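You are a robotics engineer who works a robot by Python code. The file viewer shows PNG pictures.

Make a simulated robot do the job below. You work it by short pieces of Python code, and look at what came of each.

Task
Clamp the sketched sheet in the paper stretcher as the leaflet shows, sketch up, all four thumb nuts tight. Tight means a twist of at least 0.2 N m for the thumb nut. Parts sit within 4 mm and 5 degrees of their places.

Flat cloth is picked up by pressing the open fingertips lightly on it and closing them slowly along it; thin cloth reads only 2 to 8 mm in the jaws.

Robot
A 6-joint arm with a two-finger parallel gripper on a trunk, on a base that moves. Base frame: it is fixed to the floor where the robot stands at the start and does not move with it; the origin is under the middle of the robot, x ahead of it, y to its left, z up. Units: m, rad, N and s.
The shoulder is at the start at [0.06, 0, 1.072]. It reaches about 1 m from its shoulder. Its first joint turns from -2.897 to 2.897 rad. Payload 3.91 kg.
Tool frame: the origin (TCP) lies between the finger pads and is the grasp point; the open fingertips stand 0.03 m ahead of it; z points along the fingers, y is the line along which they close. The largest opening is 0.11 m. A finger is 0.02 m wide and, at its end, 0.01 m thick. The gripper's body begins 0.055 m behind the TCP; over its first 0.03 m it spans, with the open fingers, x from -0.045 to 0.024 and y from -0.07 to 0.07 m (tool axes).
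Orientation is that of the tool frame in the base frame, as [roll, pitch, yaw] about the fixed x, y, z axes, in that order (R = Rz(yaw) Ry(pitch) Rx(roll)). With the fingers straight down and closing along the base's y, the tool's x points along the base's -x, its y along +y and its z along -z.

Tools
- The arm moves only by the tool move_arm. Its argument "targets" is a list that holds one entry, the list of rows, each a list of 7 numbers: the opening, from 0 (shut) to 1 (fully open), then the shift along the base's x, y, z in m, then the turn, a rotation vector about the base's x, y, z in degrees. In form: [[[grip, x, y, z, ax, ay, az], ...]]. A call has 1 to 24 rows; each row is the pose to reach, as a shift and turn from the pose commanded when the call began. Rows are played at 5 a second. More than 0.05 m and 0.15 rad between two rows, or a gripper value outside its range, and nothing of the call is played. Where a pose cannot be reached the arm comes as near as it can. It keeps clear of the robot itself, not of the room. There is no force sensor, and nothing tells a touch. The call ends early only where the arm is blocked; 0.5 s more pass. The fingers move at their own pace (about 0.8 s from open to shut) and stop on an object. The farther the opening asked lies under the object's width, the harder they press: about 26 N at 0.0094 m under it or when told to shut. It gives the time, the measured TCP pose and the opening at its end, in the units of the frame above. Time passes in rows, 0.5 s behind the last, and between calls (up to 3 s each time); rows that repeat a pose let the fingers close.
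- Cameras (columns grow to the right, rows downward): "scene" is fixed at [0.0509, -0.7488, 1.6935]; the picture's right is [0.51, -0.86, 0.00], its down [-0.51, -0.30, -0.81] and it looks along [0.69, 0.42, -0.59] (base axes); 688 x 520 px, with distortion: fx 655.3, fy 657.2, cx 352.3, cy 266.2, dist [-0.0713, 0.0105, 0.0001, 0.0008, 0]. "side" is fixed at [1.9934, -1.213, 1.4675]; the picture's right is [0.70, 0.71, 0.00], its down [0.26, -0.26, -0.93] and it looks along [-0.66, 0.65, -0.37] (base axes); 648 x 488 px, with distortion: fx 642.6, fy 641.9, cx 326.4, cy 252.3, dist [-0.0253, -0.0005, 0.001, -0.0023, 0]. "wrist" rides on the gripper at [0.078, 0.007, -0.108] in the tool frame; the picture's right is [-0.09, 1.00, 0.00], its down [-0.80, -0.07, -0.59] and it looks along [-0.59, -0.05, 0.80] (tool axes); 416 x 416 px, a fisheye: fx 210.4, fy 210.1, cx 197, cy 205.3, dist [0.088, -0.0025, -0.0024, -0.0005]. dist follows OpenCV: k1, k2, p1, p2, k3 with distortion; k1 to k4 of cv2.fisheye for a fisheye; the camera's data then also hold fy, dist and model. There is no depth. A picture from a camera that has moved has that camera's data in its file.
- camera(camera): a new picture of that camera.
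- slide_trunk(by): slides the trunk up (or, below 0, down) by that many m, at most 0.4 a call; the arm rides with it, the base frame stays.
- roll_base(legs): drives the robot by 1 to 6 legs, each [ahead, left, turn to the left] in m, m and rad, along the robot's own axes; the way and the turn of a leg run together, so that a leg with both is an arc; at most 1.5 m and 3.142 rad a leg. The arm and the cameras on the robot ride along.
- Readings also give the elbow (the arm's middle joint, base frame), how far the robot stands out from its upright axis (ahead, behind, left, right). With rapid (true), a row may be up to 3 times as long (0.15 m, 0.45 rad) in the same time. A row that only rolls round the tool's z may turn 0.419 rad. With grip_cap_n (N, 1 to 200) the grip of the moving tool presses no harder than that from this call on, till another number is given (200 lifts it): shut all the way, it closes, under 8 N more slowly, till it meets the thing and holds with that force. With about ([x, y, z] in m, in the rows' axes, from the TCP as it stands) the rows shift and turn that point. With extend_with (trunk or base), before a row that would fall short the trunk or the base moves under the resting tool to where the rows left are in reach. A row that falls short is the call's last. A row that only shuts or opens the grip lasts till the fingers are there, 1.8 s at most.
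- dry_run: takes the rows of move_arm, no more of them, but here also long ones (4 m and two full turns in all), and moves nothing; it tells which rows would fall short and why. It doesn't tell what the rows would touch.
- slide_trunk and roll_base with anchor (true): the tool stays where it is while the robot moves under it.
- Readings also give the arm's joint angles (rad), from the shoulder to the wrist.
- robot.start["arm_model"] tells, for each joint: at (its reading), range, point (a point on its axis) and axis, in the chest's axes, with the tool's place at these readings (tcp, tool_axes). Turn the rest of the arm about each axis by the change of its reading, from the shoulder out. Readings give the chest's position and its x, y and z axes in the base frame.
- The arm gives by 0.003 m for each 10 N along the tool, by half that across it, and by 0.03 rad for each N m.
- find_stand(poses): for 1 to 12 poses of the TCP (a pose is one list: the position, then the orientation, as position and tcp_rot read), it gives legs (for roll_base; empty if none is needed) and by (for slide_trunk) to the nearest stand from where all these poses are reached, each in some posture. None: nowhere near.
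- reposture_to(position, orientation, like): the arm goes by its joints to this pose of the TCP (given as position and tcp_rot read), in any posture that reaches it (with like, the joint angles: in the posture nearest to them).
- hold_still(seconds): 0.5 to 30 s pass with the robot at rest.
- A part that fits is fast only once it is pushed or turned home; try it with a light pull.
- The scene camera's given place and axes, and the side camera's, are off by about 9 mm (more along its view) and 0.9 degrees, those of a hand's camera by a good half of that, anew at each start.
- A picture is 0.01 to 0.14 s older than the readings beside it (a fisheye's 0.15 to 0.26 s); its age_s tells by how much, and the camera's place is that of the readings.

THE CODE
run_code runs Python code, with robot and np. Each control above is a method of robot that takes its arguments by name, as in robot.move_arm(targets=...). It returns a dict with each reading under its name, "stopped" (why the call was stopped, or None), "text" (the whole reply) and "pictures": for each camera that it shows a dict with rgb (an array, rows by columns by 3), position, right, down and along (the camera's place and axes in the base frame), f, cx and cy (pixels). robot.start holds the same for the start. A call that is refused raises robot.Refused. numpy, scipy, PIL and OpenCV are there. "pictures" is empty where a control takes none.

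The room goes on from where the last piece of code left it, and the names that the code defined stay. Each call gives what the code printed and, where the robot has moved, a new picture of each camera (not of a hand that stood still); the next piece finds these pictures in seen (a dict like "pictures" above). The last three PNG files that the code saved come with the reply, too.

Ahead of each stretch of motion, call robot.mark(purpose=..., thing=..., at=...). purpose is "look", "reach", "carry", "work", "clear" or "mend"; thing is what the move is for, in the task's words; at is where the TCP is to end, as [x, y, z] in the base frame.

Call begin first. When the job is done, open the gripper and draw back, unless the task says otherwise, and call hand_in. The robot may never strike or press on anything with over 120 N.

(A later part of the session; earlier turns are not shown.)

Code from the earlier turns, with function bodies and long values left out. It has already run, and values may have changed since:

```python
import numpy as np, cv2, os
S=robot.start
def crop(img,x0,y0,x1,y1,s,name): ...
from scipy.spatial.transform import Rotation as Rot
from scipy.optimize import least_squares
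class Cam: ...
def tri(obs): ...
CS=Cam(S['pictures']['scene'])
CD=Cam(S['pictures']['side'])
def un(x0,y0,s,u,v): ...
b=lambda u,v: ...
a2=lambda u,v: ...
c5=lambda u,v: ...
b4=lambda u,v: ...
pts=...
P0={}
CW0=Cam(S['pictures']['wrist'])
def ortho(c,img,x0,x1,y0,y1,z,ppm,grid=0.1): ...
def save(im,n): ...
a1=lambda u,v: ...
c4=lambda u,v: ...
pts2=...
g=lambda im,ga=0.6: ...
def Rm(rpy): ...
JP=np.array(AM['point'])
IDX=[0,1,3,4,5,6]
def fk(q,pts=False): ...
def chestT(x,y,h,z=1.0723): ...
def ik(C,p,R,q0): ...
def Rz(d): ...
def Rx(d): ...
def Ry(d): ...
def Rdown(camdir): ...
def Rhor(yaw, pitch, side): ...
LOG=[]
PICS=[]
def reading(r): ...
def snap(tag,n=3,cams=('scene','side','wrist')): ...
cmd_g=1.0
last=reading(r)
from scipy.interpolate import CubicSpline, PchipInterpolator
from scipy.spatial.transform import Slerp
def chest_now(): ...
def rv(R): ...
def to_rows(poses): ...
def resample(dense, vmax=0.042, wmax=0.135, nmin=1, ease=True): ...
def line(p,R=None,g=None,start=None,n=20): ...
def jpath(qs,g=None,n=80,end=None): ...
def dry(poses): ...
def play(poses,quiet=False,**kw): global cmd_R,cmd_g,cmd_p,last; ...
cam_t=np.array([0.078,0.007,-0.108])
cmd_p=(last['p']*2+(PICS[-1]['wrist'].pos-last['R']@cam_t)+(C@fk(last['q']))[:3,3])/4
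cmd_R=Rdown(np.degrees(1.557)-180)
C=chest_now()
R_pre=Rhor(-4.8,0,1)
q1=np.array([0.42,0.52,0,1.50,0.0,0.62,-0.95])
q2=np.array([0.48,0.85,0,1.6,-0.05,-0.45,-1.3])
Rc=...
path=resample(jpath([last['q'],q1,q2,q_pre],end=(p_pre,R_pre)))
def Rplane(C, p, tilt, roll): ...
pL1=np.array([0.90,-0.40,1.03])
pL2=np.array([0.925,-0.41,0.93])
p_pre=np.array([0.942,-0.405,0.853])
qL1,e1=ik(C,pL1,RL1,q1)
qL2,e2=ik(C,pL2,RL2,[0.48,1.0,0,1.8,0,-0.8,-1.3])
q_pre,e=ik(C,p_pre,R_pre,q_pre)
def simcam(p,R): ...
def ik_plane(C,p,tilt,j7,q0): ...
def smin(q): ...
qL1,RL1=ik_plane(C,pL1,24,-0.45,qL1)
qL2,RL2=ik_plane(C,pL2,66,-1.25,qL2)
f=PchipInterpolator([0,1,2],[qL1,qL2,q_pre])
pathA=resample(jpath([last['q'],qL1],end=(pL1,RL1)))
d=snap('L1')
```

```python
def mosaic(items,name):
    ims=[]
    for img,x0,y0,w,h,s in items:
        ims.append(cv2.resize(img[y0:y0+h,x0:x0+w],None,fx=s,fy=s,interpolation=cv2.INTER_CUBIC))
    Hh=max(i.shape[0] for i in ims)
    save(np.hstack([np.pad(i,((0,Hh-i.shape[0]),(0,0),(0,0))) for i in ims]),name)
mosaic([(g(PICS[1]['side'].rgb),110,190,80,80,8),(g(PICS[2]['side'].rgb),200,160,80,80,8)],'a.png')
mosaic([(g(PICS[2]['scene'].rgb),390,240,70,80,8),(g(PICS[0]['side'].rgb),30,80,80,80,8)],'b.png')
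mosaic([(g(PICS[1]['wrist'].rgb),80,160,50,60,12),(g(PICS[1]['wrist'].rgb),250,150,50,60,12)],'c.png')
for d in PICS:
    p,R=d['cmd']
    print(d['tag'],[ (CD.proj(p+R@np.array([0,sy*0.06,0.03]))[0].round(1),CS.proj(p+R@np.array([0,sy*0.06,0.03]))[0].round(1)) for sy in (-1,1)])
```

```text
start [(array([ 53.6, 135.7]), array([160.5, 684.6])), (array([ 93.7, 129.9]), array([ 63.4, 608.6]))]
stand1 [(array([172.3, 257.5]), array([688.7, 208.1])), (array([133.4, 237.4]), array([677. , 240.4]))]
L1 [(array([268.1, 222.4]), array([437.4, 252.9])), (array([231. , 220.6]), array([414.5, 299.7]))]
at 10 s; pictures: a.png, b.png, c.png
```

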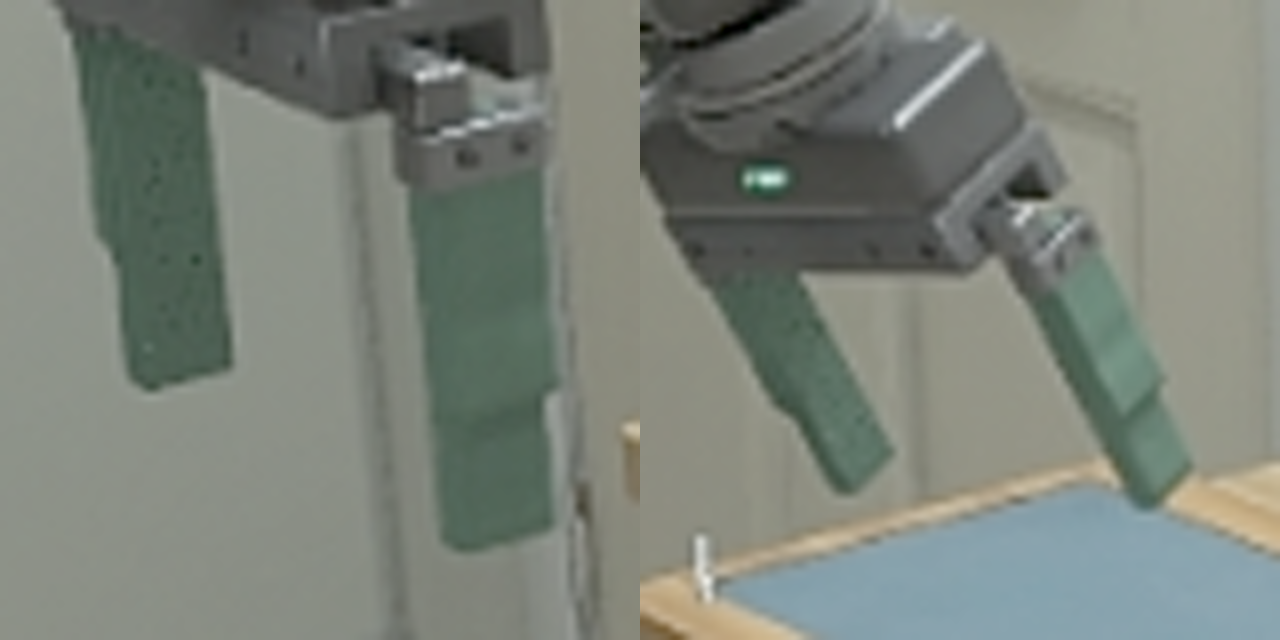

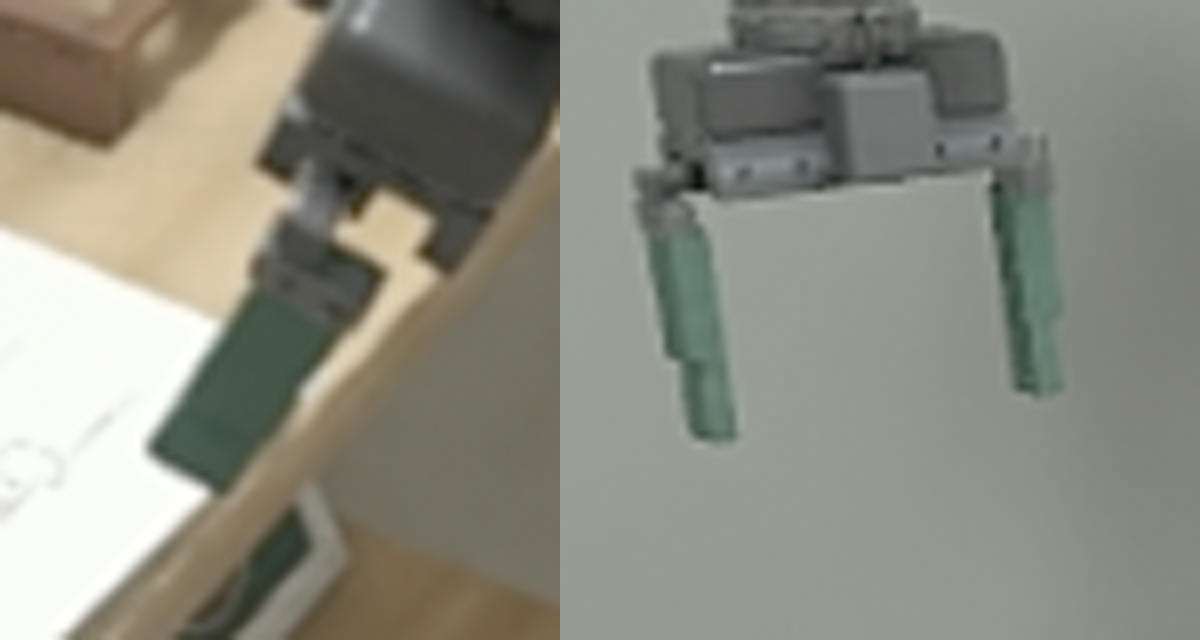

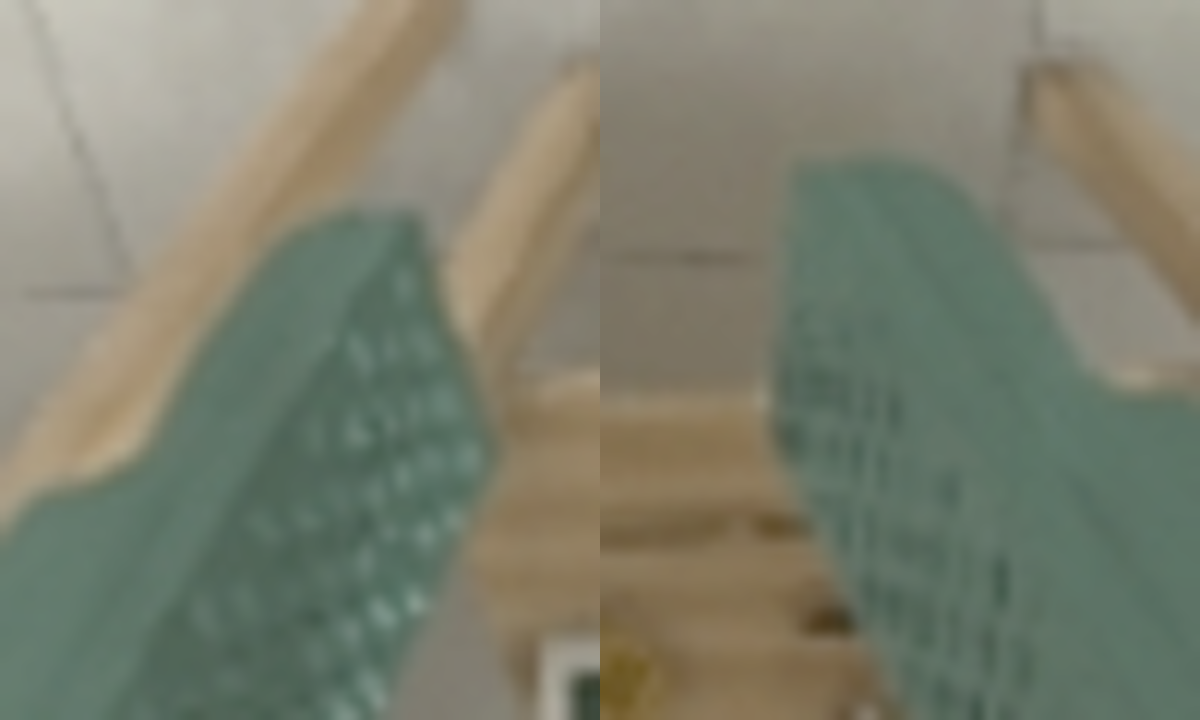

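```python
import copy
OBS=[]   # (camname, pic index or None, point name, uv, sigma px)
for k,(p,q) in {**pts,**{k:v for k,v in pts2.items() if k.startswith('leaf')}}.items():
    sg=0.7 if k.startswith(('nut','table','knob','board')) or 'base' in k else 0.45
    OBS+= [('scene',None,k,p,sg),('side',None,k,q,sg)]
w=lambda u,v: un(40,20,3,u,v)
for k,uv in dict(sheet_nR=(180,267),sheet_nL=(637,338),sheet_fL=(559,522),sheet_fR=(231,463),or2_hR=(266,516),or2_hL=(490,531),or1_hR=(279,556),or1_hL=(479,584),nutA=(453,614),stud_nR_top=(731,446),stud_nR_base=(727,422),stud_fR_base=(633,580),stud_fR_top=(633,604),stud_nL_base=(1012,489),stud_nL_top=(1023,519),board_c_nearR=(690,375),board_c_nearL=(1065,478),board_c_farR=(592,582),table_nL=(1082,436),knob=(41,474)).items():
    OBS.append(('wrist',2,k,w(*uv),0.6))
TOBS=[('wrist',1,(0.01,-0.055,0.03),un(80,160,12,415,211),0.5),('wrist',1,(-0.01,-0.055,0.03),un(80,160,12,501,452),0.5),
('wrist',1,(0.01,0.055,0.03),un(250,150,12,192,161),0.5),('wrist',1,(-0.01,0.055,0.03),un(250,150,12,172,432),0.5),
('side',1,(0.01,0.055,0.03),un(110,190,8,150,391),0.6),('side',1,(-0.01,0.055,0.03),un(110,190,8,233,368),0.6),
('side',1,(0.01,-0.062,0.03),un(110,190,8,462,553),1),('side',1,(-0.01,-0.062,0.03),un(110,190,8,553,528),1),
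('side',2,(0.01,0.055,0.03),un(200,160,8,208,496),0.5),('side',2,(-0.01,0.055,0.03),un(200,160,8,253,455),0.5),
('side',2,(0.01,-0.061,0.03),un(200,160,8,508,510),0.8),('side',2,(-0.01,-0.061,0.03),un(200,160,8,555,468),0.8),
('scene',2,(-0.01,0.06,0.03),un(390,240,8,148,450),0.7),('scene',2,(0.01,0.06,0.03),un(390,240,8,222,495),0.7),
('side',0,(0,-0.06,0.03),un(30,80,8,155,439),0.7),('side',0,(0,0.06,0.03),un(30,80,8,478,393),0.7)]
def pert(c,v):
    c2=copy.copy(c); c2.pos=c.pos+v[:3]; c2.R=c.R@Rot.from_rotvec(v[3:]).as_matrix().T; return c2
u_,_,vt_=np.linalg.svd(Rc); Rc=u_@vt_
def wristcam(p,R,mv,rgb=None):
    c=copy.copy(CW0); c.pos=p+R@(cam_t+mv[:3]); c.R=Rc@Rot.from_rotvec(mv[3:]).as_matrix().T@R.T; c.rgb=rgb; return c
def pose_of(d):
    # commanded position, mean of commanded and read orientation
    p,R=d['cmd']; Rr=d['rd']['R']
    return p*0.8+d['rd']['p']*0.2, Rot.from_rotvec(0.6*rv(Rr@R.T)).as_matrix()@R
CAL=dict(s=np.zeros(6),d=np.zeros(6),w=np.zeros(6)); PT=dict(P0); EXTRA=lambda P:[]
def BA(verbose=True):
    global CSc,CDc,PT
    names=sorted({o[2] for o in OBS}); pis=sorted({o[1] for o in OBS+TOBS if o[1] is not None})
    x0=np.r_[CAL['s'],CAL['d'],CAL['w'],np.zeros(6*len(pis)),np.concatenate([PT[n] for n in names])]
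    groups={}
    for o in OBS: groups.setdefault((o[0],o[1] if o[0]=='wrist' else None),[]).append(o)
    base={i:pose_of(PICS[i]) for i in pis}
    def unpack(x):
        cs=pert(CS,x[:6]); cd=pert(CD,x[6:12]); mv=x[12:18]; po={}
        for j,i in enumerate(pis):
            v=x[18+6*j:24+6*j]; po[i]=(base[i][0]+v[:3],Rot.from_rotvec(v[3:]).as_matrix()@base[i][1])
        return cs,cd,mv,po,dict(zip(names,x[18+6*len(pis):].reshape(-1,3)))
    def res(x,rep=False):
        cs,cd,mv,po,P=unpack(x); r=[x[:3]/0.008,x[3:6]/0.012,x[6:9]/0.008,x[9:12]/0.012,x[12:15]/0.005,x[15:18]/0.007]
        v=x[18:18+6*len(pis)].reshape(-1,6); r+=[v[:,:3].ravel()/0.0007,v[:,3:].ravel()/0.0015]
        for (cn,i),os_ in groups.items():
            c=cs if cn=='scene' else cd if cn=='side' else wristcam(*po[i],mv)
            e=c.proj([P[o[2]] for o in os_])-np.array([o[3] for o in os_]); r.append((e/np.array([o[4] for o in os_])[:,None]).ravel())
            if rep: print(cn,i,'rms',np.sqrt((e**2).mean()).round(2),[(o[2],ee.round(1).tolist()) for o,ee in zip(os_,e) if np.abs(ee).max()>1.0])
        for cn,i,pt,uv,sg in TOBS:
            c=cs if cn=='scene' else cd if cn=='side' else wristcam(*po[i],mv)
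            e=c.proj(po[i][0]+po[i][1]@np.array(pt))[0]-uv; r.append(e/sg)
            if rep and np.abs(e).max()>0.7: print('tool',cn,i,pt,e.round(1))
        r.append(np.array(EXTRA(P),float))
        return np.concatenate(r)
    sol=least_squares(res,x0,x_scale=0.003,loss='soft_l1',f_scale=2.0)
    cs,cd,mv,po,P=unpack(sol.x); CAL.update(s=sol.x[:6],d=sol.x[6:12],w=mv); CSc,CDc=cs,cd; PT.update(P)
    for i in pis: PICS[i]['pose']=po[i]
    if verbose:
        res(sol.x,True); sg=np.sqrt(np.diag(np.linalg.inv(sol.jac.T@sol.jac)))
        print('scene',(sol.x[:6]*1e3).round(1),'side',(sol.x[6:12]*1e3).round(1),'wrist',(mv*1e3).round(1),'+-',(sg[12:18]*1e3).round(1))
        return P,dict(zip(names,sg[18+6*len(pis):].reshape(-1,3)))
def EXTRA(P):
    r=[]
    for grp in (['sheet_nL','sheet_nR','sheet_fL','sheet_fR'],['or1_hL','or1_hR','or2_hL','or2_hR'],['teal1_hL','teal1_hR','teal2_hL','teal2_hR'],['stud_%s_top'%s for s in('nL','nR','fL','fR')],['stud_%s_base'%s for s in('nL','nR','fL','fR')]+['board_c_'+s for s in ('nearL','nearR','farL','farR')],['table_nL','table_nR']):
        z=np.array([P[k][2] for k in grp]); r+=list((z-z.mean())/0.0002)
    for s in('nL','nR','fL','fR'): r+=list((P['stud_%s_top'%s]-P['stud_%s_base'%s])[:2]/0.0001)
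    return r
P,SG=BA()
for k in P: print(k,P[k].round(4),(SG[k]*1e3).round(1))
```

```text
scene None rms 0.32 [('table_nL', [-0.8, -1.3]), ('knob', [-0.1, 1.0])]
side None rms 0.26 []
wrist 2 rms 0.51 [('stud_nR_top', [0.0, 1.6]), ('knob', [-0.5, 1.0])]
tool wrist 1 (0.01, -0.055, 0.03) [ 0.3 -1.4]
tool wrist 1 (-0.01, -0.055, 0.03) [0.6 0.7]
tool wrist 1 (-0.01, 0.055, 0.03) [-0.6  0.9]
tool side 1 (0.01, -0.062, 0.03) [-0.8  0. ]
tool side 2 (0.01, 0.055, 0.03) [ 0.7 -0. ]
tool side 2 (-0.01, -0.061, 0.03) [-1.1 -0.2]
tool scene 2 (0.01, 0.06, 0.03) [ 1.2 -0.2]
scene [ 10.1   4.1   3.2 -11.4   6.6   4. ] side [ -3.6  -8.3   3.5  -2.2  -3.9 -10.9] wrist [-3.   3.7  4.7 -9.5 -1.1 -0. ] +- [0.6 0.6 0.6 3.  3.2 2.6]
board_c_farL [ 0.541  -0.0577  0.8442] [2.2 2.5 1.3]
board_c_farR [ 0.811  -0.07    0.8441] [1.7 2.4 1.3]
board_c_nearL [ 0.5342 -0.2855  0.8441] [1.9 1.6 1.3]
board_c_nearR [ 0.8025 -0.2966  0.8441] [1.2 1.6 1.3]
knob [ 1.2346 -0.1718  0.8753] [2.2 2.2 1.8]
leaf_BL [0.6147 0.113  0.9107] [2.  2.9 1.8]
leaf_BR [1.0315 0.0938 0.9141] [2.  2.8 1.9]
leaf_TL [0.6181 0.2609 1.1739] [2.1 3.4 1.9]
leaf_TR [1.0372 0.2438 1.1741] [2.1 3.2 1.9]
nutA [0.9233 0.0441 0.8331] [1.9 3.  2.1]
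nutB [0.828  0.1525 0.8315] [2.3 3.4 2.4]
nutD [ 1.3562 -0.1361  0.8364] [2.5 2.8 2. ]
or1_hL [ 0.901  -0.0224  0.8315] [1.6 2.3 1.5]
or1_hR [ 1.0846 -0.0234  0.8315] [1.8 2.4 1.5]
or2_hL [ 0.8965 -0.1092  0.8315] [1.4 2.  1.5]
or2_hR [ 1.0791 -0.0894  0.8315] [1.7 2.2 1.5]
sheet_fL [ 0.8485 -0.1435  0.837 ] [1.4 1.9 1.3]
sheet_fR [ 1.0867 -0.1632  0.837 ] [1.6 2.  1.3]
sheet_nL [ 0.8339 -0.3106  0.837 ] [1.1 1.4 1.2]
sheet_nR [ 1.0714 -0.3308  0.837 ] [1.4 1.4 1.2]
stud_fL_base [ 0.5703 -0.0787  0.8441] [1.8 2.1 1.3]
stud_fL_top [ 0.5703 -0.0787  0.8676] [1.8 2.1 1.2]
stud_fR_base [ 0.7804 -0.0871  0.8442] [1.4 2.  1.3]
stud_fR_top [ 0.7804 -0.0871  0.8676] [1.4 2.  1.2]
stud_nL_base [ 0.5635 -0.2627  0.8441] [1.6 1.5 1.3]
stud_nL_top [ 0.5635 -0.2627  0.8676] [1.6 1.5 1.2]
stud_nR_base [ 0.7733 -0.2719  0.8442] [1.1 1.4 1.3]
stud_nR_top [ 0.7733 -0.2719  0.8676] [1.1 1.4 1.2]
table_nL [ 0.5186 -0.3031  0.8179] [2.1 1.7 1.6]
table_nR [ 1.6437 -0.3471  0.8179] [2.9 2.8 1.6]
teal1_hL [0.6091 0.0369 0.8257] [2.  2.6 1.5]
teal1_hR [0.8197 0.0311 0.8257] [1.8 2.6 1.5]
teal2_hL [ 1.3982 -0.2658  0.8257] [2.2 2.2 1.5]
teal2_hR [ 1.6067 -0.247   0.8257] [2.8 2.7 1.5]
at 10 s; pictures: none, as the robot has not moved
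```

```python
C=chest_now()
e_sh=(PT['sheet_nL']+PT['sheet_nR'])/2; yaw_sh=-4.85; u_sh=Rz(yaw_sh)@np.array([0,1.,0])
p_pre=e_sh-0.062*u_sh; p_pre[2]=0.8395; R_pre=Rhor(yaw_sh,0,1)
pL2=np.array([0.93,-0.40,0.925])
qL2,RL2=ik_plane(C,pL2,66,-1.25,qL2); q_pre,e=ik(C,p_pre,R_pre,q_pre)
full=resample(jpath([last['q'],qL2,q_pre],g=0.013/0.11,end=(p_pre,R_pre)))
for p,R,g_ in full: print(p.round(3),R[:,2].round(2),(p+R@[0,0.02,0.03]).round(3))
r=robot.dry_run(targets=[to_rows(full)]); print(r['text'])
```

```text
[ 0.898 -0.405  1.019] [ 0.13  0.43 -0.9 ] [ 0.883 -0.395  0.988]
[ 0.897 -0.412  0.999] [ 0.15  0.5  -0.85] [ 0.883 -0.401  0.967]
[ 0.898 -0.414  0.982] [ 0.18  0.57 -0.81] [ 0.886 -0.402  0.95 ]
[ 0.902 -0.412  0.968] [ 0.2   0.63 -0.75] [ 0.891 -0.399  0.936]
[ 0.906 -0.409  0.956] [ 0.23  0.69 -0.69] [ 0.898 -0.395  0.924]
[ 0.912 -0.405  0.946] [ 0.25  0.75 -0.62] [ 0.906 -0.389  0.914]
[ 0.919 -0.402  0.937] [ 0.28  0.79 -0.54] [ 0.916 -0.384  0.905]
[ 0.926 -0.4    0.929] [ 0.3   0.83 -0.46] [ 0.926 -0.38   0.899]
[ 0.934 -0.399  0.922] [ 0.33  0.87 -0.38] [ 0.936 -0.378  0.893]
[ 0.94  -0.393  0.911] [ 0.31  0.9  -0.3 ] [ 0.944 -0.37   0.883]
[ 0.945 -0.385  0.895] [ 0.26  0.94 -0.22] [ 0.949 -0.361  0.869]
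[ 0.947 -0.38   0.875] [ 0.19  0.97 -0.14] [ 0.951 -0.353  0.851]
[ 0.948 -0.38   0.852] [ 0.12  0.99 -0.05] [ 0.951 -0.351  0.83 ]
[ 0.947 -0.382  0.84 ] [0.08 1.   0.  ] [ 0.95  -0.353  0.82 ]
every row is in reach
at 10 s; pictures: scene, wrist, side
```

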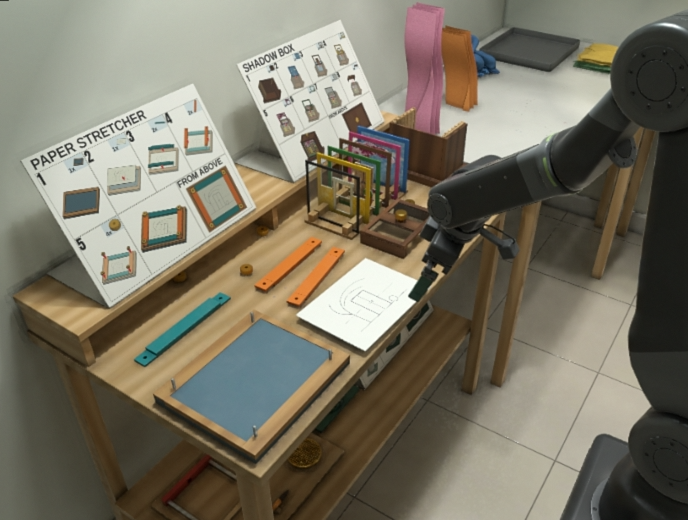

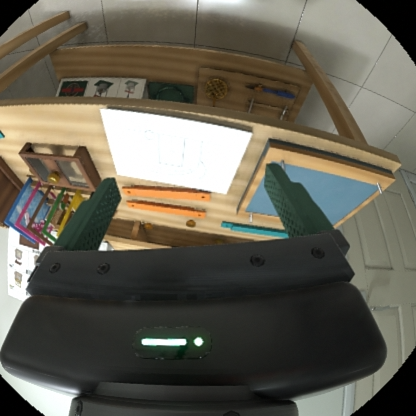

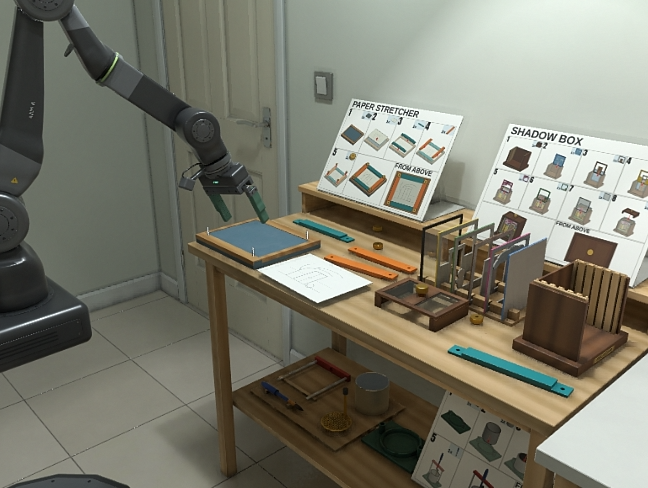

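```python
robot.mark(purpose='reach',thing='sketched sheet',at=[0.951,-0.336,0.838])
play(full); d=snap('pre_sheet')
crop(g(d['wrist'].rgb,0.8),120,0,280,270,4,'a.png')
mosaic([(g(d['scene'].rgb,0.8),370,280,100,100,6),(g(d['side'].rgb,0.8),220,250,100,100,6)],'b.png')
```

```text
t 13.0 cmd [ 0.9474 -0.3825  0.8395] err mm [0.1 2.1 0.5] rot mrad [-3. -1. -6.] g 0.0132 q [ 0.557  1.4    0.     1.888 -0.489 -1.7   -1.642] trunk [-0.487, 0.053] None ["joints allow a turn about the tool's z of: [4.538, -1.222]"]
at 13 s; pictures: scene, wrist, side, a.png, b.png
```

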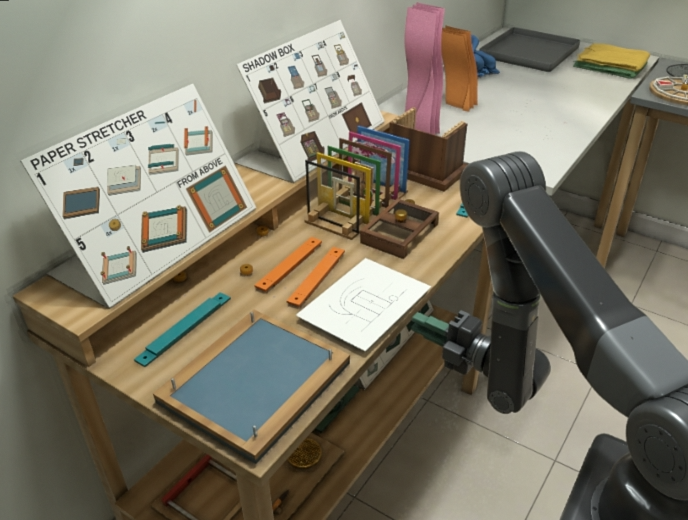

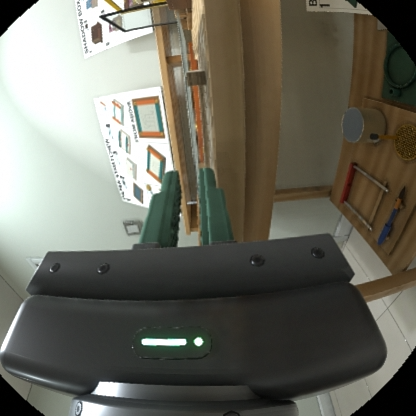

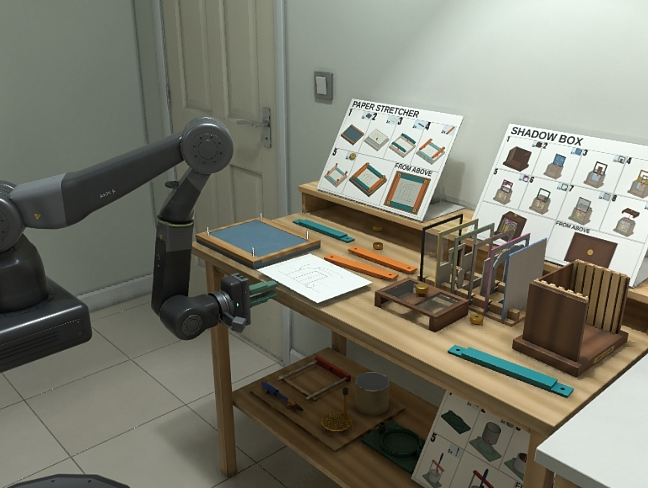

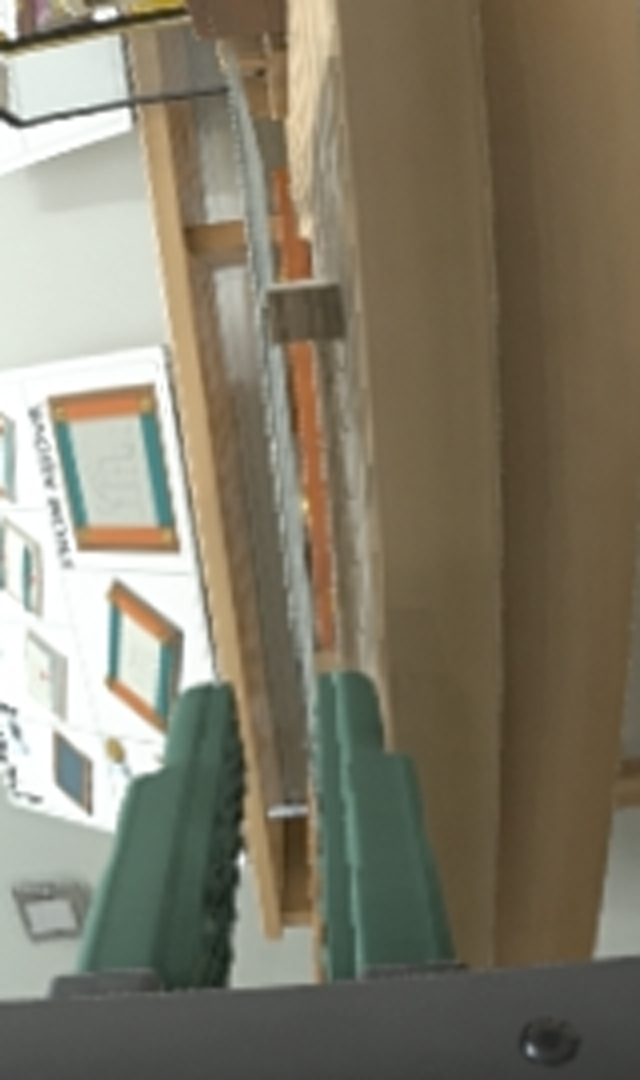

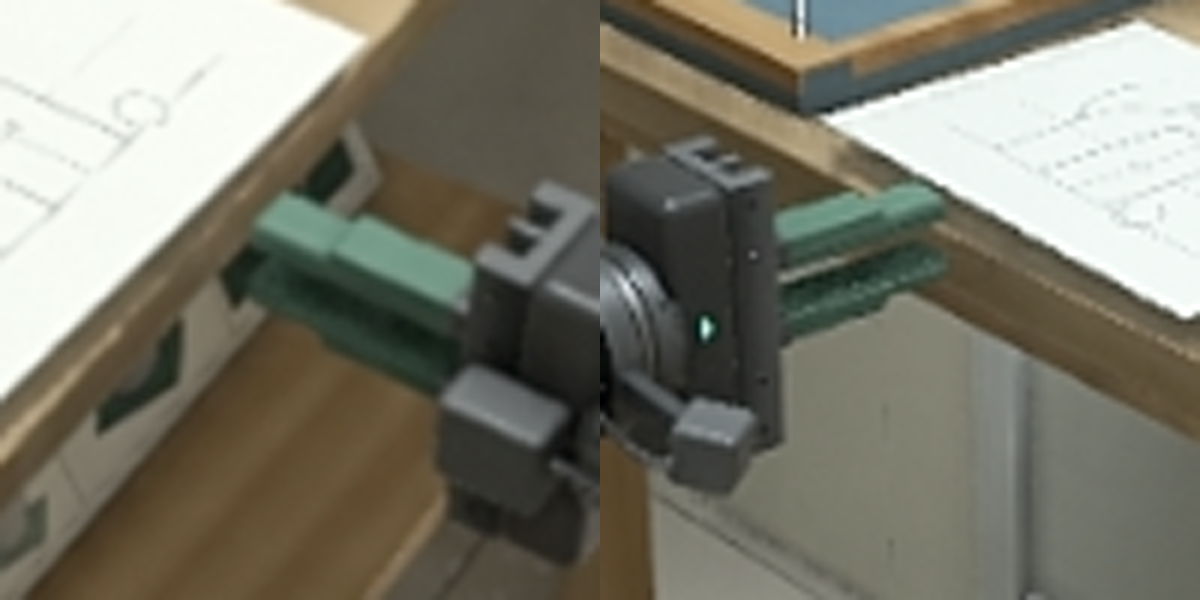

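```python
def wc(d):
    p,R=d.get('pose') or pose_of(d); return wristcam(p,R,CAL['w'],d['wrist'].rgb)
def overlay(c,img,x0,y0,x1,y1,s,polys,name=None,ga=0.8,pts_=()):
    o=cv2.resize(g(img,ga)[y0:y1,x0:x1],None,fx=s,fy=s,interpolation=cv2.INTER_CUBIC)
    f=lambda P:(((c.proj(P)-[x0,y0])+.5)*s-.5)
    for pl,col in polys:
        pl=np.array(pl); dn=np.concatenate([np.linspace(a,b_,16) for a,b_ in zip(pl[:-1],pl[1:])]) if len(pl)<20 else pl
        cv2.polylines(o,[(f(dn)*16).round().astype(np.int32)],False,col,1,cv2.LINE_AA,4)
    for P_,col in pts_:
        u,v=f(P_)[0]; cv2.drawMarker(o,(int(round(u)),int(round(v))),col,cv2.MARKER_CROSS,9,1)
    if name: save(o,name)
    return o
def fingers(p,R,w_):
    L=[]
    for sy in(-1,1):
        for sx in (-1,1):
            L.append(([p+R@np.array([sx*0.01,sy*y,z]) for y,z in((w_/2,-0.03),(w_/2,0.03),(w_/2+0.01,0.03),(w_/2+0.01,0.0))],(255,255,0)))
    return L
c=wc(d); p,R=pose_of(d)
overlay(c,c.rgb,160,0,240,200,6,[([PT['sheet_nL'],PT['sheet_nR'],PT['sheet_fR'],PT['sheet_fL']],(255,0,0)),([PT['table_nL'],PT['table_nR']],(0,0,255))]+fingers(p,R,0.0132),'a.png')
crop(g(c.rgb,0.8),170,55,230,115,14,'b.png')
crop(g(c.rgb,0.8),160,140,230,215,12,'c.png')
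```

```text
at 13 s; pictures: a.png, b.png, c.png
```

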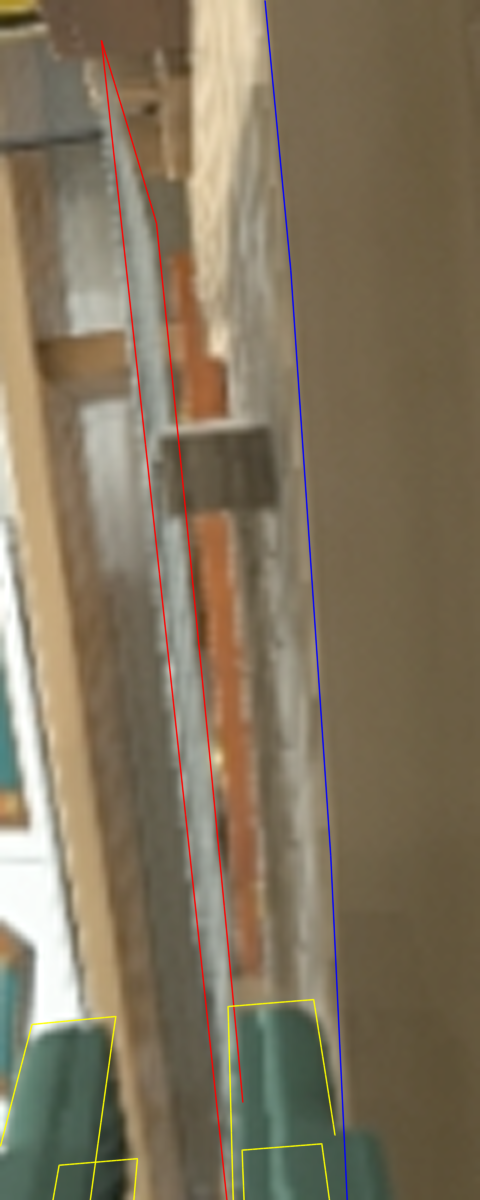

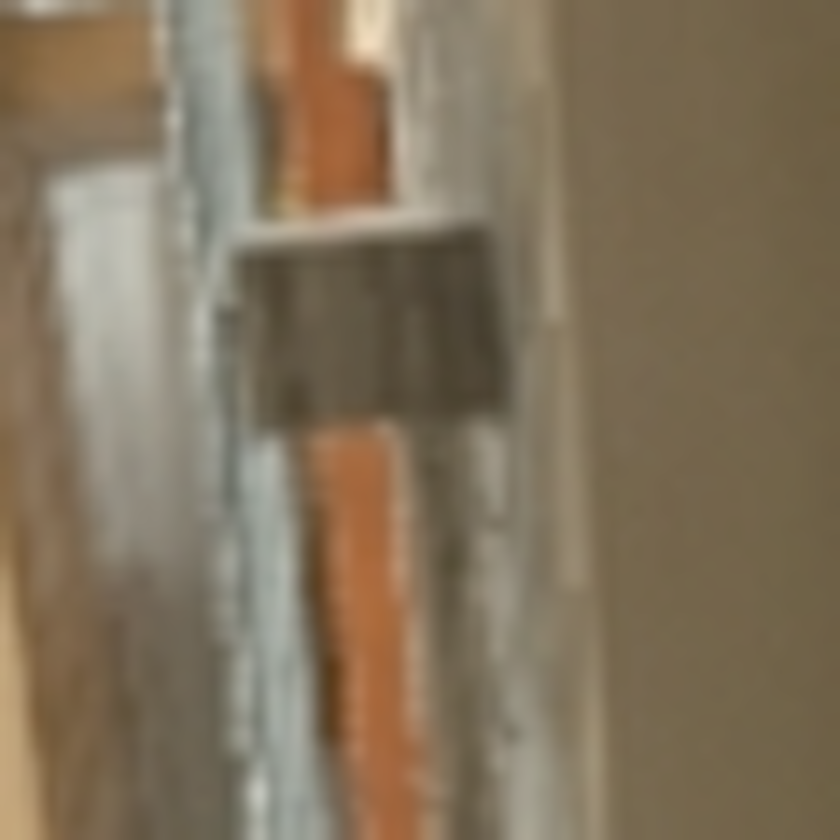

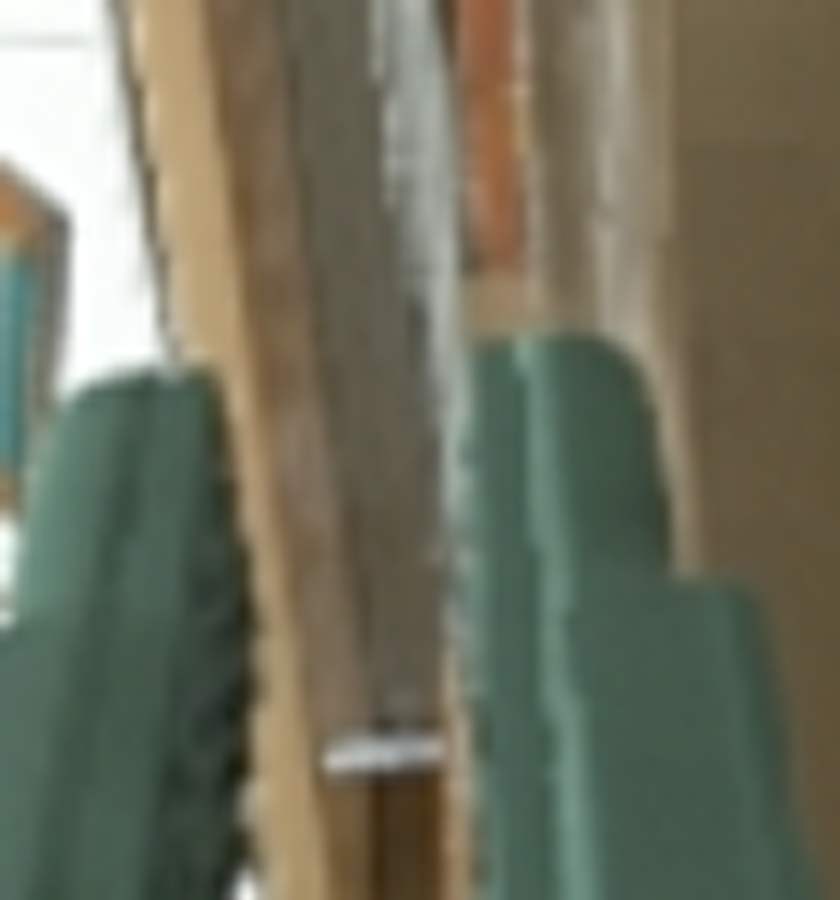

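```python
pg=e_sh-0.015*u_sh; pg[2]=0.839
robot.mark(purpose='reach',thing='sketched sheet',at=pg.tolist())
path=resample(line(pg),vmax=0.016)
pg2=pg.copy(); pg2[2]=0.8378
path+= [(pg,cmd_R,0.0),(pg2,cmd_R,0.0),(pg2,cmd_R,0.0)]
play(path); d=snap('grip_sheet')
crop(g(d['wrist'].rgb,0.8),140,0,260,250,4,'a.png')
mosaic([(g(d['scene'].rgb,0.8),290,250,150,110,5),(g(d['side'].rgb,0.8),250,240,130,110,5)],'b.png')
```

```text
t 15.2 cmd [ 0.9514 -0.3356  0.8378] err mm [-0.6  0.8  0.2] rot mrad [-6.  4. -1.] g 0.0002 q [ 0.494  1.389  0.     1.78  -0.421 -1.59  -1.581] trunk [-0.487, 0.053] None ["joints allow a turn about the tool's z of: [4.538, -1.396]"]
at 15 s; pictures: scene, wrist, side, a.png, b.png
```

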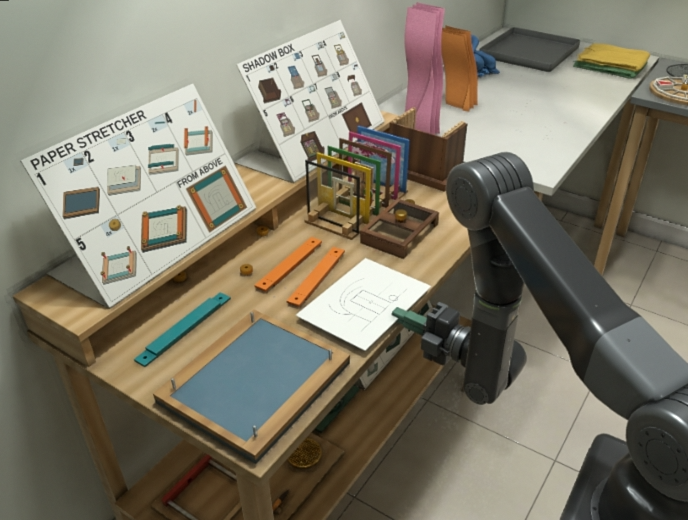

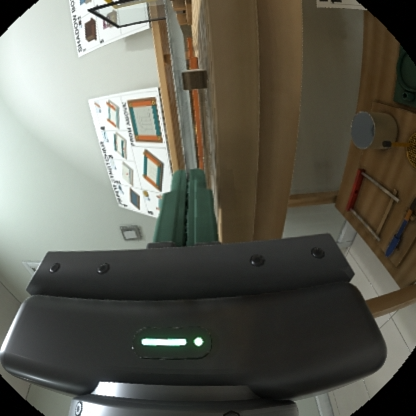

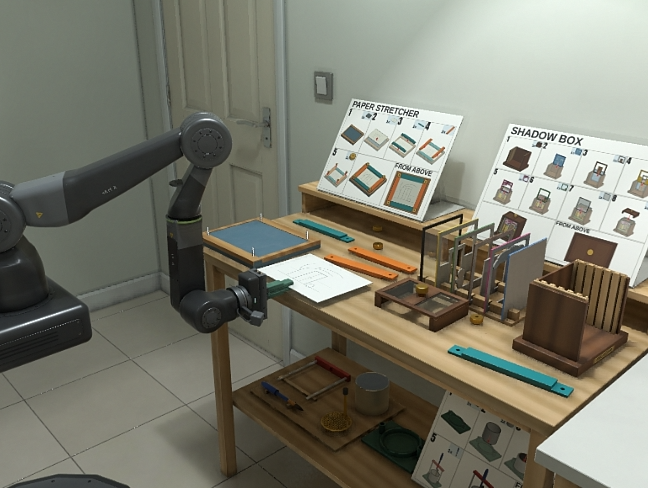

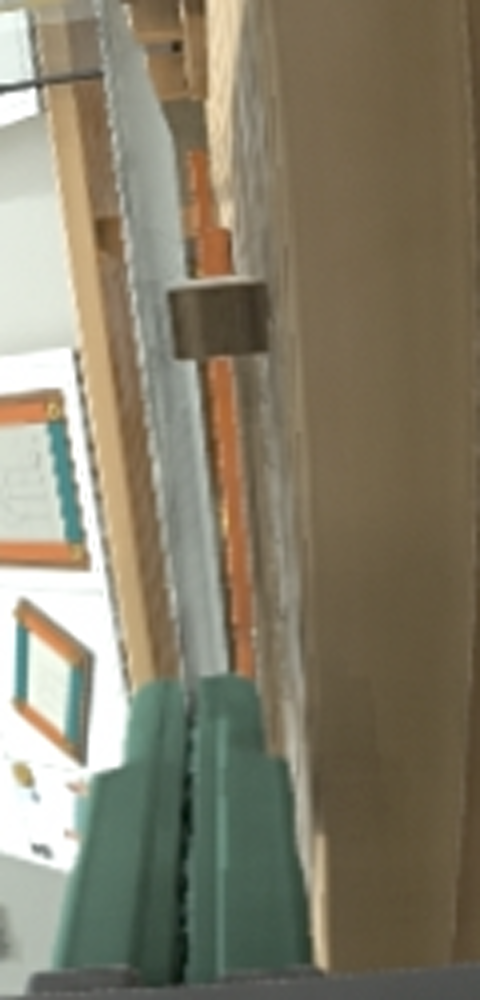

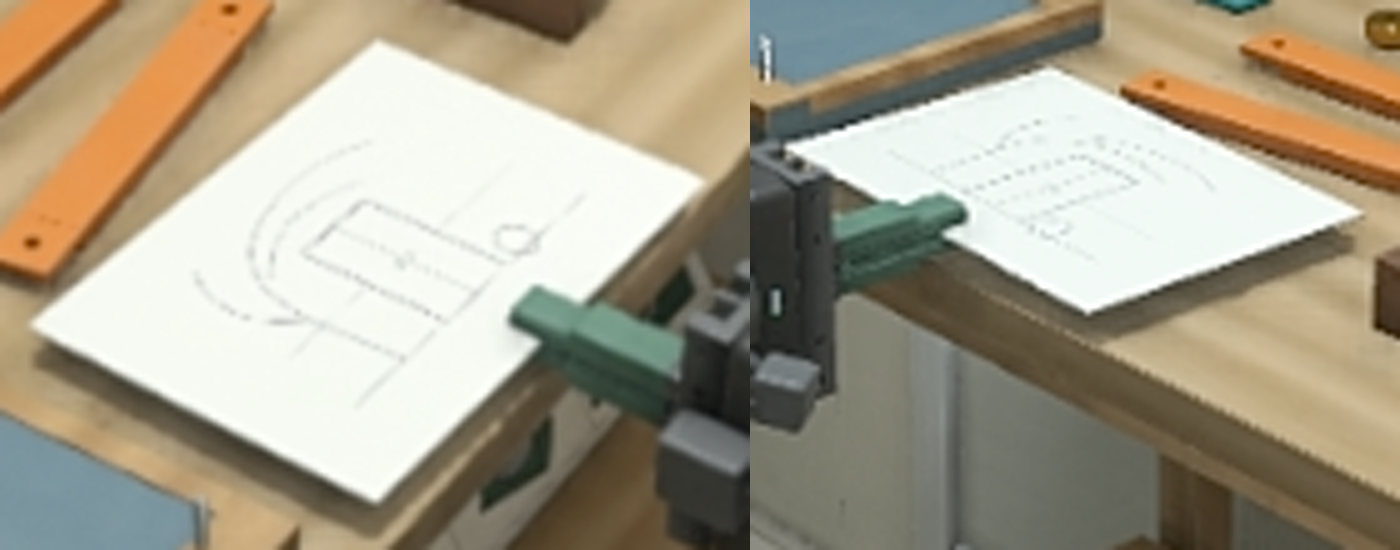

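```python
def spline(wps,R=None,g=None,n=60,start=None):
    a=start or (cmd_p,cmd_R,cmd_g)
    P=np.array([a[0]]+[np.array(w_,float) for w_ in wps]); u=np.r_[0,np.cumsum(np.linalg.norm(np.diff(P,axis=0),axis=1))]; u/=u[-1]
    f=PchipInterpolator(u,P); R=a[1] if R is None else R; w_=rv(R@a[1].T); g=a[2] if g is None else g
    return [(f(t),Rot.from_rotvec(w_*t).as_matrix()@a[1],g) for t in np.linspace(0,1,n)]
Bc=np.mean([PT['stud_%s_base'%s] for s in('nL','nR','fL','fR')],0); print(Bc)
ex=(PT['stud_nR_top']-PT['stud_nL_top']+PT['stud_fR_top']-PT['stud_fL_top']); ey=(PT['stud_fR_top']-PT['stud_nR_top']+PT['stud_fL_top']-PT['stud_nL_top'])
Byaw=(np.degrees(np.arctan2(ex[1],ex[0]))+np.degrees(np.arctan2(-ey[0],ey[1])))/2; print(Byaw)
robot.mark(purpose='carry',thing='sketched sheet',at=[0.668,-0.274,0.866])
play(resample(spline([cmd_p+[0,0,0.02],cmd_p+[-0.025,0.005,0.058]]),vmax=0.02)); d=snap('sheet_lift')
crop(g(d['wrist'].rgb,0.8),140,0,300,250,4,'a.png')
mosaic([(g(d['scene'].rgb,0.8),280,230,150,130,5),(g(d['side'].rgb,0.8),230,220,150,110,5)],'b.png')
```

```text
[ 0.67188158 -0.17507807  0.84414944]
-2.2795706953692587
t 16.6 cmd [ 0.9264 -0.3306  0.8958] err mm [0.7 0.5 1.8] rot mrad [-6.  4. -3.] g 0.0002 q [ 0.429  1.239  0.     1.885 -0.356 -1.548 -1.564] trunk [-0.487, 0.053] None ["joints allow a turn about the tool's z of: [4.538, -1.396]"]
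at 17 s; pictures: scene, wrist, side, a.png, b.png
```

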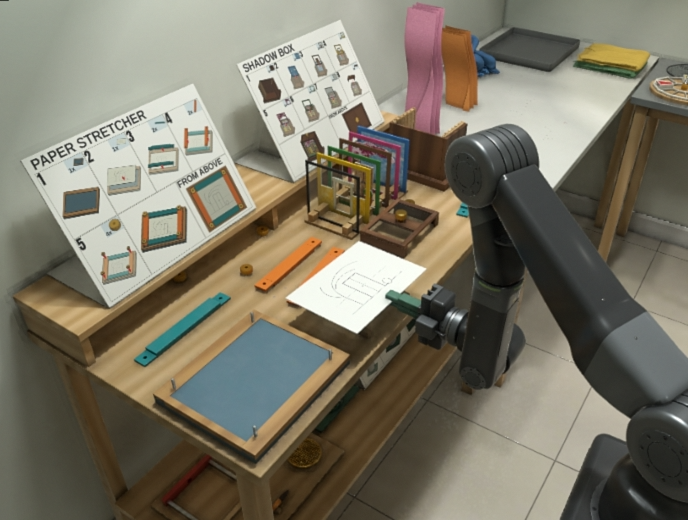

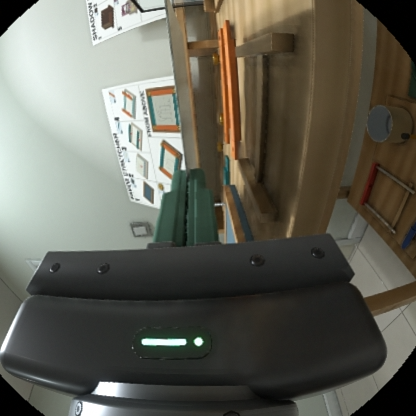

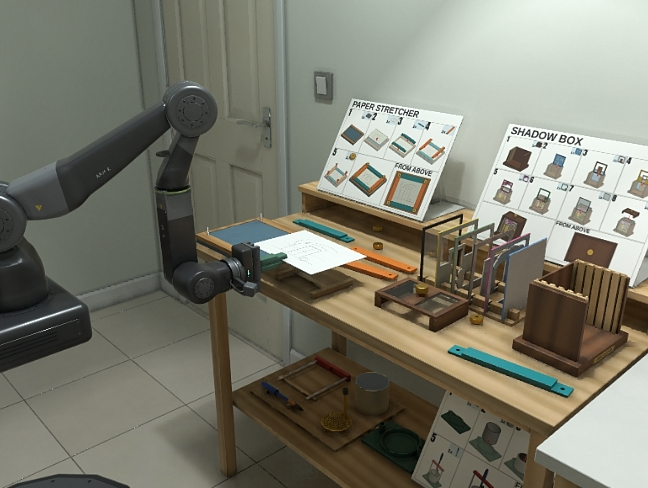

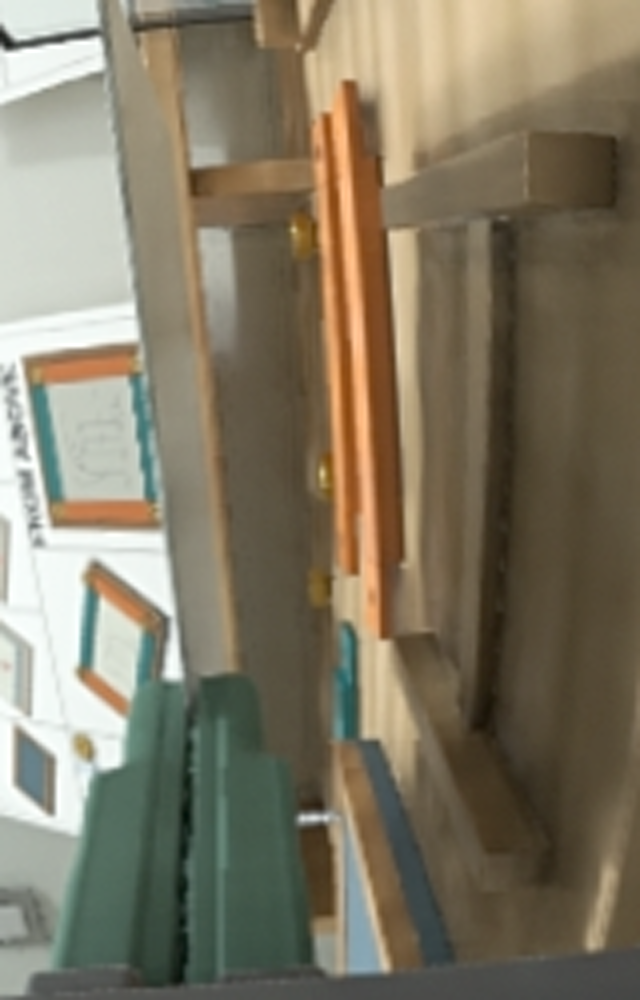

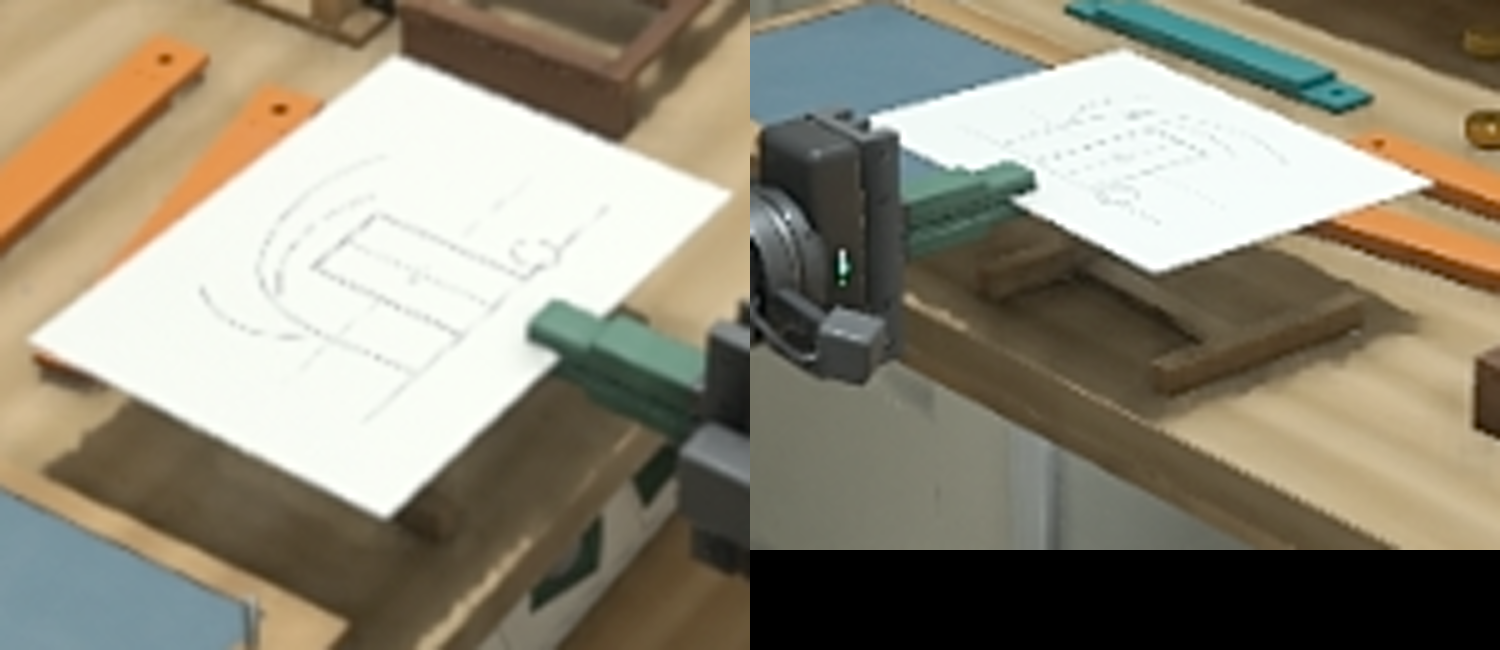

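```python
s_=lambda u,v: un(280,230,5,u,v); d_=lambda u,v: un(230,220,5,u-750,v)
p,R=pose_of(d)
cor={'nR':(s_(733,192),d_(1158,272)),'fR':(s_(396,53),d_(1434,184)),'fL':(s_(26,342),d_(1127,49))}
for k,(a,b_) in cor.items():
    P,e=tri([(CSc,a),(CDc,b_)]); print(k,P.round(4),e,'tool',(R.T@(P-p)).round(4))
P=CSc.onz(s_(390,520),0.8965)[0]; print('nL',P.round(4),(R.T@(P-p)).round(4))
vB=Rz(Byaw)@np.array([0,1.,0]); uB=Rz(Byaw)@np.array([1.,0,0])
C=chest_now()
ph=Bc-0.099*vB; ph[2]=0.885
for pp,pit in((ph,3),(ph-[0,0,0.019],7.5),(ph+[0,-0.003,0.0],45)):
    q,e=ik(C,pp,Rhor(Byaw,pit,1),last['q']); print(q.round(2),e,smin(q))
```

```text
nR [ 1.0492 -0.3275  0.8974] [array([0.1, 0.1]), array([ 0.1, -0.1])] tool [ 0.1219 -0.0015  0.0136]
fR [ 1.0634 -0.1601  0.8958] [array([0.2, 0.4]), array([ 0.2, -0.3])] tool [ 0.1217 -0.0005  0.1816]
fL [ 0.8247 -0.1363  0.8949] [array([-0.2, -0.3]), array([-0.2,  0.2])] tool [-0.1183  0.0008  0.1847]
nL [ 0.81   -0.308   0.8965] [-0.118  -0.0002  0.0124]
[-0.28  1.23  0.    1.79  0.31 -1.41 -1.61] 3.187775222288735e-10 -0.14609099969198402
[-0.28  1.24  0.    1.79  0.31 -1.33 -1.61] 4.809404625076543e-10 -0.14263939187888547
[-0.21  0.89  0.    1.68  0.7  -0.26 -2.08] 1.2610097208097868e-10 -0.027818364168746407
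at 17 s; pictures: none, as the robot has not moved
```

```python
ph=Bc-0.098*vB-0.0018*uB; ph[2]=0.884
robot.mark(purpose='carry',thing='sketched sheet',at=[0.666,-0.273,0.866])
mid=ph+[0.06,-0.008,0.012]
play(resample(spline([mid,ph],R=Rhor(Byaw,2.5,1)),vmax=0.035)); d=snap('sheet_hover')
crop(g(d['wrist'].rgb,0.8),140,0,300,250,4,'a.png')
crop(g(d['scene'].rgb,0.9),140,285,370,470,5,'b.png')
crop(g(d['side'].rgb,0.9),180,190,340,290,7,'c.png')
```

```text
t 19.0 cmd [ 0.6662 -0.2729  0.884 ] err mm [-0.7  0.4  0.9] rot mrad [-5. -2.  1.] g 0.0002 q [-0.286  1.236  0.     1.791  0.312 -1.417 -1.607] trunk [-0.487, 0.053] None ["joints allow a turn about the tool's z of: [4.538, -1.396]"]
at 19 s; pictures: scene, wrist, side, a.png, b.png, c.png
```

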